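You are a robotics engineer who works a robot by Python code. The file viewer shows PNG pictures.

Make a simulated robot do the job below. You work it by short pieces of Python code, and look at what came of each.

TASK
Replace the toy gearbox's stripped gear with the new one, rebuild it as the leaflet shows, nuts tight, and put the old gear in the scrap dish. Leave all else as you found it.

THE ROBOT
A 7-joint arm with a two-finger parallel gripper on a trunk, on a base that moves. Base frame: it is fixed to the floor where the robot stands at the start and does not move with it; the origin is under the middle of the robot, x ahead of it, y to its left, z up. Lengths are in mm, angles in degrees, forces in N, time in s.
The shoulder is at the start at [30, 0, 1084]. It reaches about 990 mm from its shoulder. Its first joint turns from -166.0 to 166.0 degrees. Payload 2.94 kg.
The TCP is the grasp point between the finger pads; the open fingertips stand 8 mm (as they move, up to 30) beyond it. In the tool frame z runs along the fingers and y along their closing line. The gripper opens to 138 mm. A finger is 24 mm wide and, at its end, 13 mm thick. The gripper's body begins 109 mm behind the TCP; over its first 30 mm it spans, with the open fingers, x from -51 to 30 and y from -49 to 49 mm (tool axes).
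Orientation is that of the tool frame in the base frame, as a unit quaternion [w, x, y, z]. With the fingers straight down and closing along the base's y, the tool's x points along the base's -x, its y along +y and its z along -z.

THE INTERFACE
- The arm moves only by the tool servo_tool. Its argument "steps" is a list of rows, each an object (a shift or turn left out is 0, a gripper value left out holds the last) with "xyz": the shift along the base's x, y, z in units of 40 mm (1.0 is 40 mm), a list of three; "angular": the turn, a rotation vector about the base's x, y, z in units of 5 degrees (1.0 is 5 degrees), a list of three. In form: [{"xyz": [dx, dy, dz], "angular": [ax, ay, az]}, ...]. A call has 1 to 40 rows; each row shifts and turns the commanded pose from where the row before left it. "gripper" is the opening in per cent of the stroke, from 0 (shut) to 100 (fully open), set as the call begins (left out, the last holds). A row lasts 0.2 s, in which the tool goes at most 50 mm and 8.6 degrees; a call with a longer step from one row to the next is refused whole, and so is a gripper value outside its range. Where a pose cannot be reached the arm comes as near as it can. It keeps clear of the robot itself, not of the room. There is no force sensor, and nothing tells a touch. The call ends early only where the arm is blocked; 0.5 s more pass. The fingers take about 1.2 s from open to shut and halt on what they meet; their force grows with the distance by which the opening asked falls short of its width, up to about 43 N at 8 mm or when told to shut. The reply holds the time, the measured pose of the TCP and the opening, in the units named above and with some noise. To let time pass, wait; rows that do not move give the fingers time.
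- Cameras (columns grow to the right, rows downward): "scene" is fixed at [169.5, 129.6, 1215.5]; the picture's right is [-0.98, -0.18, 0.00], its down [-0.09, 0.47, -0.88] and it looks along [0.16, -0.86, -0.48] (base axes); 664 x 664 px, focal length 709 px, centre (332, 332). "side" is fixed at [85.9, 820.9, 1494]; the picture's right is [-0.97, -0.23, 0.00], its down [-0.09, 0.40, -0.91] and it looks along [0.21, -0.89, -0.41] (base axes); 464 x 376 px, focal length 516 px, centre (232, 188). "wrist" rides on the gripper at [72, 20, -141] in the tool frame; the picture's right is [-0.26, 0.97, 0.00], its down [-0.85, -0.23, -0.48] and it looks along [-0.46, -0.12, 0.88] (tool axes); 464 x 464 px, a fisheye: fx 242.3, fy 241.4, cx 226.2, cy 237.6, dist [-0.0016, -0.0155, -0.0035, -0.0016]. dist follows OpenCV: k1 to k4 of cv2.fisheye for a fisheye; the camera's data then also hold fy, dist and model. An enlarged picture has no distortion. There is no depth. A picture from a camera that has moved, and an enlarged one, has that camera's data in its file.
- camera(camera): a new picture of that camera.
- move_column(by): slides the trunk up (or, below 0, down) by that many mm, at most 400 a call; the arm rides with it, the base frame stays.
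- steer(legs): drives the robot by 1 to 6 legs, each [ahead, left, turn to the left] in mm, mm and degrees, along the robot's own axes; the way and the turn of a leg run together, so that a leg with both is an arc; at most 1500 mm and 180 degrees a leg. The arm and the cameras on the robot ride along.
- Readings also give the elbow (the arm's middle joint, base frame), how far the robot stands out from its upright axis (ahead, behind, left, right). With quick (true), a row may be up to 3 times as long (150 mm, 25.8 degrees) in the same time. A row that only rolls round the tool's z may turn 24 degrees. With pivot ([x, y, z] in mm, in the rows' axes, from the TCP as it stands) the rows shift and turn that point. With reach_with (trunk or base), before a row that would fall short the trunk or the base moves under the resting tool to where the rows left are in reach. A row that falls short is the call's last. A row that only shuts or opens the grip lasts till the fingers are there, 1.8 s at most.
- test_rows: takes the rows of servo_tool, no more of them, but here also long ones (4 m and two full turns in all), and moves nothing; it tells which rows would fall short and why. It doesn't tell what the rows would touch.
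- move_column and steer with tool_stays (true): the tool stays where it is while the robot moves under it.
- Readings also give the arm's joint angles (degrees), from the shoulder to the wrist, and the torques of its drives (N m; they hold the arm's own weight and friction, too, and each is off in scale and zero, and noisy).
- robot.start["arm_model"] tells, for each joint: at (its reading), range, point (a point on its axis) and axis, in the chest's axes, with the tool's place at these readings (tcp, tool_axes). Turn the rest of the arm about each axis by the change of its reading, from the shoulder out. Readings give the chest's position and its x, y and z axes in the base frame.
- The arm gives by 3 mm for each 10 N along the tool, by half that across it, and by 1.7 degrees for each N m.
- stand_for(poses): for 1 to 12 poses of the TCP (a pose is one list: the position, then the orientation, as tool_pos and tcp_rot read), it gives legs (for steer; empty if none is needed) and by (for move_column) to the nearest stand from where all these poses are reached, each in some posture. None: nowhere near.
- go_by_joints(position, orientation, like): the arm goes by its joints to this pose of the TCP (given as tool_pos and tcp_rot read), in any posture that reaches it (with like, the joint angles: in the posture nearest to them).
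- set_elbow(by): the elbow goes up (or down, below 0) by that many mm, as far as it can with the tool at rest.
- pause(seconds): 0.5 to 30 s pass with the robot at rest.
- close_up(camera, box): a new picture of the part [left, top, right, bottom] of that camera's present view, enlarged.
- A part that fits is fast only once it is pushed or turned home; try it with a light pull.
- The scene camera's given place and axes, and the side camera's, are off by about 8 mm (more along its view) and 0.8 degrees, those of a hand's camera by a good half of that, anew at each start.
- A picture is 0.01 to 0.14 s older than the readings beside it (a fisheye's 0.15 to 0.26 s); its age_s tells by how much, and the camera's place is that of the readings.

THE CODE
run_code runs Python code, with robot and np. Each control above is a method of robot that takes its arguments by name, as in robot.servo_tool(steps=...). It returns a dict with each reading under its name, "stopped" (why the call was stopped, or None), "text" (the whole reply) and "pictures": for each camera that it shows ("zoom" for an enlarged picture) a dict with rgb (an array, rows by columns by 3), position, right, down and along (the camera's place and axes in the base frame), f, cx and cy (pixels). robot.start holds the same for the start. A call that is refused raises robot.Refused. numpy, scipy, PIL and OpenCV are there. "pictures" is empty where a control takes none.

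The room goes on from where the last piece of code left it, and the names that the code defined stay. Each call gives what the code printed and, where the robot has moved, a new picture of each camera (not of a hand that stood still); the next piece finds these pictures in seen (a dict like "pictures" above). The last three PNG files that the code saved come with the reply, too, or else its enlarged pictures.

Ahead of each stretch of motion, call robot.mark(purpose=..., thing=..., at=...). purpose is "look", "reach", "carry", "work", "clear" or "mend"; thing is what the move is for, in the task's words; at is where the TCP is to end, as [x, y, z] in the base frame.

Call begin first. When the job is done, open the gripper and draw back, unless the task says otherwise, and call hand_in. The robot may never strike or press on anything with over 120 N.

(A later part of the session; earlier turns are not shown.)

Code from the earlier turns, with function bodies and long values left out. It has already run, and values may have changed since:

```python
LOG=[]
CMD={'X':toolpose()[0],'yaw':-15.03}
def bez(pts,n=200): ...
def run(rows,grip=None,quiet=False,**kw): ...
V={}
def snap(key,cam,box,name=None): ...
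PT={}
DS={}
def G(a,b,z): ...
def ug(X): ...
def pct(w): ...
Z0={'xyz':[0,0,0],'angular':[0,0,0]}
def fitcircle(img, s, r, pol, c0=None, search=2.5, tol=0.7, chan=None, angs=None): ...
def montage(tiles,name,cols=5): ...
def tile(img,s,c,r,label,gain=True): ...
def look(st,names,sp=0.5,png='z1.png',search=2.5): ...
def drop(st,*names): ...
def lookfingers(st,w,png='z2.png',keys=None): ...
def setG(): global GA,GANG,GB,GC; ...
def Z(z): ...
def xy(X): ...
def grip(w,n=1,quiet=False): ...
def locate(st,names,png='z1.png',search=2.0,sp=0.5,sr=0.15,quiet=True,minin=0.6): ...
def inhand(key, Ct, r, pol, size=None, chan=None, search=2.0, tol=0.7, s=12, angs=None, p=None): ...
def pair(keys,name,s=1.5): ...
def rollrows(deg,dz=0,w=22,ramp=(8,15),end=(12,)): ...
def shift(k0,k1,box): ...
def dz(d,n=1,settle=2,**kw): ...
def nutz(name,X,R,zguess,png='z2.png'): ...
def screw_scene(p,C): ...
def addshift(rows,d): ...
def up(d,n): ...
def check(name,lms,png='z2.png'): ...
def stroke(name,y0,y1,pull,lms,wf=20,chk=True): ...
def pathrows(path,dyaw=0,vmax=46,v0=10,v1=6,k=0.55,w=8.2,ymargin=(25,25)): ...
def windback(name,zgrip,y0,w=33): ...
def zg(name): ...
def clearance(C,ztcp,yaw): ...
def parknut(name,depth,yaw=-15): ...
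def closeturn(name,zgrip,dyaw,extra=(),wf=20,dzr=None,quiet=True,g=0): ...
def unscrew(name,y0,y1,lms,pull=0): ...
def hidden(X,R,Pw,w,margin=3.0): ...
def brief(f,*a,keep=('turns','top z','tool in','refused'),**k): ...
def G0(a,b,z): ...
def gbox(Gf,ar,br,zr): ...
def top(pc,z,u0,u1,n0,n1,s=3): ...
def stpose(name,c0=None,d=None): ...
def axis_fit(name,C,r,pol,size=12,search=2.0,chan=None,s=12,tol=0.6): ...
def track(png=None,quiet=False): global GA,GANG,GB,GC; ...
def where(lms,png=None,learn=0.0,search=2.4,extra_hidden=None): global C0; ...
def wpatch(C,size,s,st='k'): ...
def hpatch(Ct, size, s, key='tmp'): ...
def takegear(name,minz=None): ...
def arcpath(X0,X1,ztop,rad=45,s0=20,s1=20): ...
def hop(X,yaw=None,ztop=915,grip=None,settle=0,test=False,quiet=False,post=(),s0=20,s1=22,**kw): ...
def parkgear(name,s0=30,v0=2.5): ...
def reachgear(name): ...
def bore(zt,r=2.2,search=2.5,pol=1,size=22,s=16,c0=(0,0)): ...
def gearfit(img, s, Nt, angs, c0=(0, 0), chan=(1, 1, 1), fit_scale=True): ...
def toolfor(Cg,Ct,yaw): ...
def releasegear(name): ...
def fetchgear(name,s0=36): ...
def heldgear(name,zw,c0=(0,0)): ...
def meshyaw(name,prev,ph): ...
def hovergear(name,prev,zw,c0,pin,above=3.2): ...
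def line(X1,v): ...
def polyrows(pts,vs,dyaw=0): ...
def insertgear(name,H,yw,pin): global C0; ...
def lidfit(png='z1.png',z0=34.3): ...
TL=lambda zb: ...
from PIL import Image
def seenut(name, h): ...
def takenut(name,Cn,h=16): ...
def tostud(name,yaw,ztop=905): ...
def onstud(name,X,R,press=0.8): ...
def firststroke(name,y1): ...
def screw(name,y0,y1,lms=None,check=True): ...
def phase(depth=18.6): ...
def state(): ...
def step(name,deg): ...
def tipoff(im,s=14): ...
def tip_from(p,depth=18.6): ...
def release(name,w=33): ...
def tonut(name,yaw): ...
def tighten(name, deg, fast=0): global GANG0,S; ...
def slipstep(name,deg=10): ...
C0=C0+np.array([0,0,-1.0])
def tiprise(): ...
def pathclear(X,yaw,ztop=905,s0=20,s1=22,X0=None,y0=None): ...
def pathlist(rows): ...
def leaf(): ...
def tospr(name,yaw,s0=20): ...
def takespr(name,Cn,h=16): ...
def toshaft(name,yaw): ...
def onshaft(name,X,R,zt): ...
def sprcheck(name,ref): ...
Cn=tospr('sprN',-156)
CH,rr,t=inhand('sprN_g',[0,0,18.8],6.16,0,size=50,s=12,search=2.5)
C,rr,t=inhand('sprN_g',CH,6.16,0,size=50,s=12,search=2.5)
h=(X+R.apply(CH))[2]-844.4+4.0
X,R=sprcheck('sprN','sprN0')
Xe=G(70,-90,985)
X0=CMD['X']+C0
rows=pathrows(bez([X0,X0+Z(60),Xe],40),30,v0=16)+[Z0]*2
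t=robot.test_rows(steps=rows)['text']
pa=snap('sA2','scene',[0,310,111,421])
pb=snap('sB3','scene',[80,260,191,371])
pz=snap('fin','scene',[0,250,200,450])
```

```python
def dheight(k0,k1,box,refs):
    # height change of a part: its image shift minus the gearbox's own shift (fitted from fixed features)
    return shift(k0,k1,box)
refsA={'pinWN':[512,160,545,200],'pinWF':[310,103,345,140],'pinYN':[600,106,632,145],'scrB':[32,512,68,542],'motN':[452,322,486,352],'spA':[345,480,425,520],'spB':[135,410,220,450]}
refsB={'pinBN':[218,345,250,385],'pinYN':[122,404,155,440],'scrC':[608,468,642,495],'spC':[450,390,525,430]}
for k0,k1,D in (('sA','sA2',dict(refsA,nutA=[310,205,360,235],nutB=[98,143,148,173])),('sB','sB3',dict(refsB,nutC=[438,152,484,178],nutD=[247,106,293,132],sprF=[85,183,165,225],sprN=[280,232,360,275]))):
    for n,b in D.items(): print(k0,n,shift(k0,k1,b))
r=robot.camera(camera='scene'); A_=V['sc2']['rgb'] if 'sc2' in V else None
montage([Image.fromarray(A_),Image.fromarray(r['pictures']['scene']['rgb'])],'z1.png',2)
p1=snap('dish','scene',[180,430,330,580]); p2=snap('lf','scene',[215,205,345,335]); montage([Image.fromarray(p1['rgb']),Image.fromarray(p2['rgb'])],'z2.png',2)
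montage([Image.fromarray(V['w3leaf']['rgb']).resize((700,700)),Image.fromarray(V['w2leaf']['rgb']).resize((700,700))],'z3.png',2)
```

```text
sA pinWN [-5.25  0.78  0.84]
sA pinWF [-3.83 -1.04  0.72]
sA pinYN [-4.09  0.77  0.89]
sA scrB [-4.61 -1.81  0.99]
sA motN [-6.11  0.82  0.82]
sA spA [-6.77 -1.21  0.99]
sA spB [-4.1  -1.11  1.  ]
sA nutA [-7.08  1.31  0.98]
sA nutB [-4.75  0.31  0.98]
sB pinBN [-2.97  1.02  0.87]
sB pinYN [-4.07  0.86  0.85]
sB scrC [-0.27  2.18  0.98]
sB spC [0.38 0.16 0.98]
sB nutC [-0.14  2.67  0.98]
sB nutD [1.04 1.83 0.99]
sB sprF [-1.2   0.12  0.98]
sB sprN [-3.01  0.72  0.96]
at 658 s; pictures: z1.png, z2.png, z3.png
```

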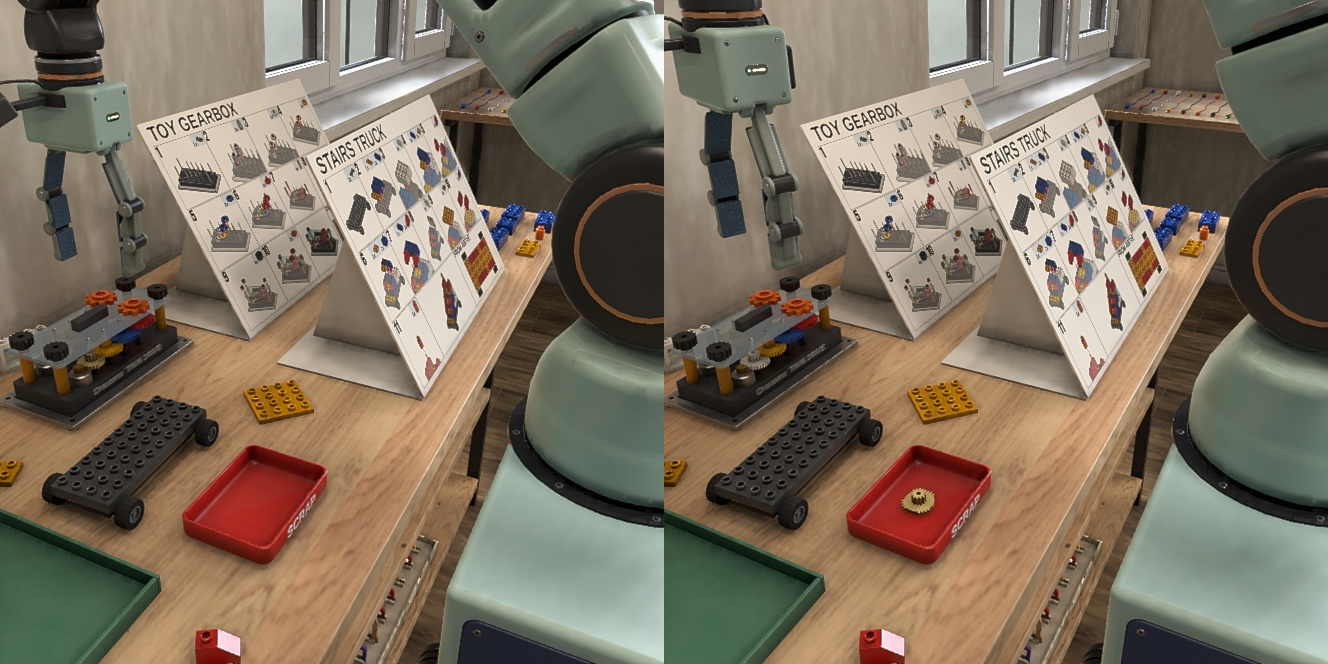

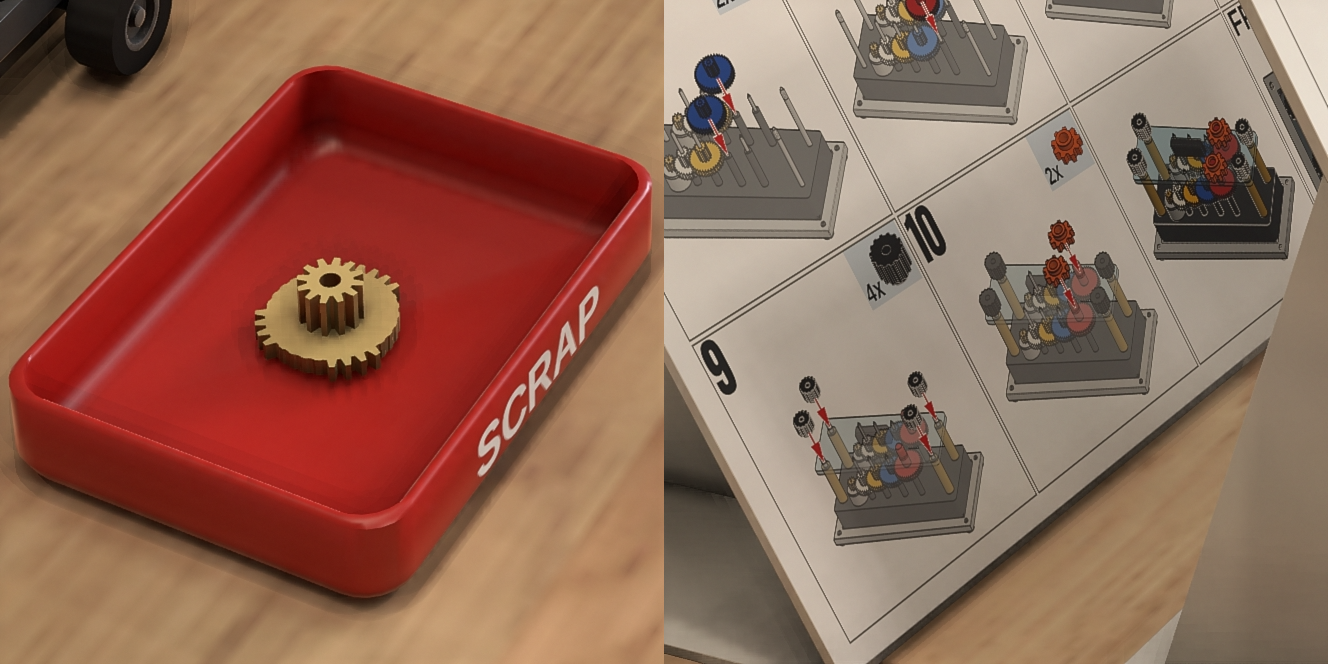

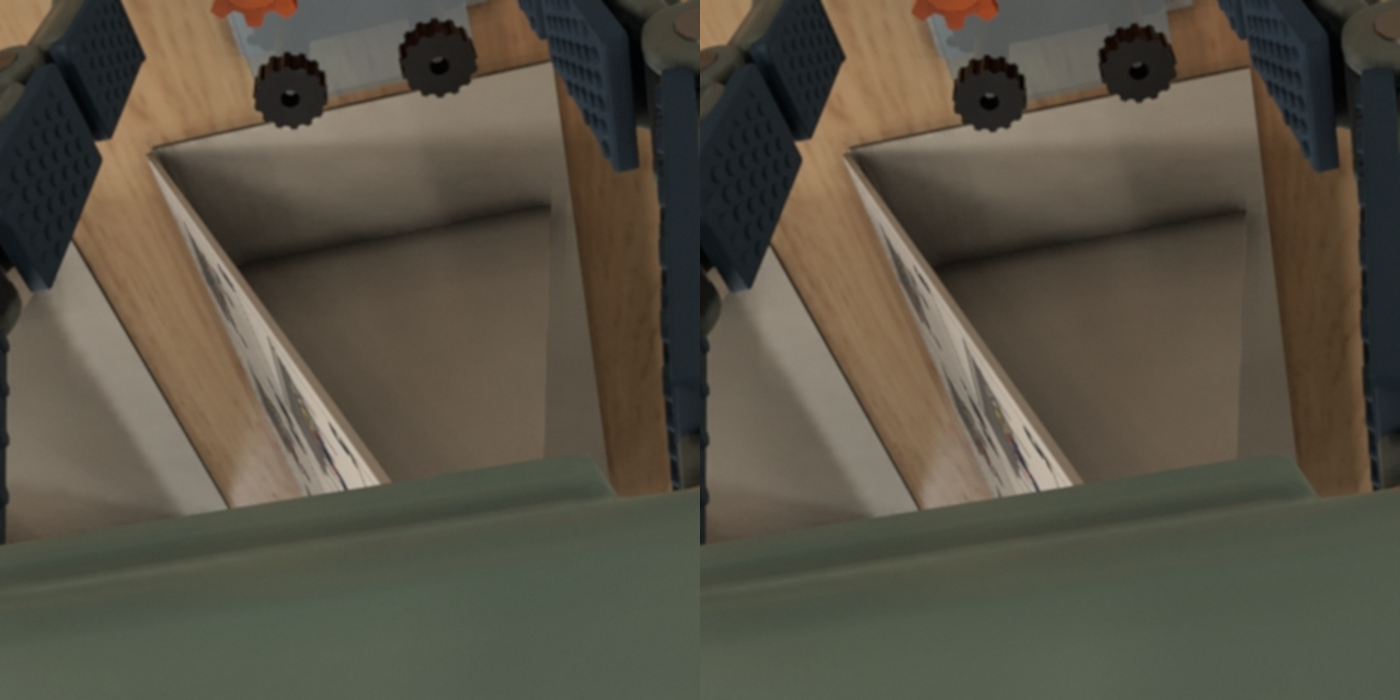

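Request:
hand_in()

```text
Handed in.
```

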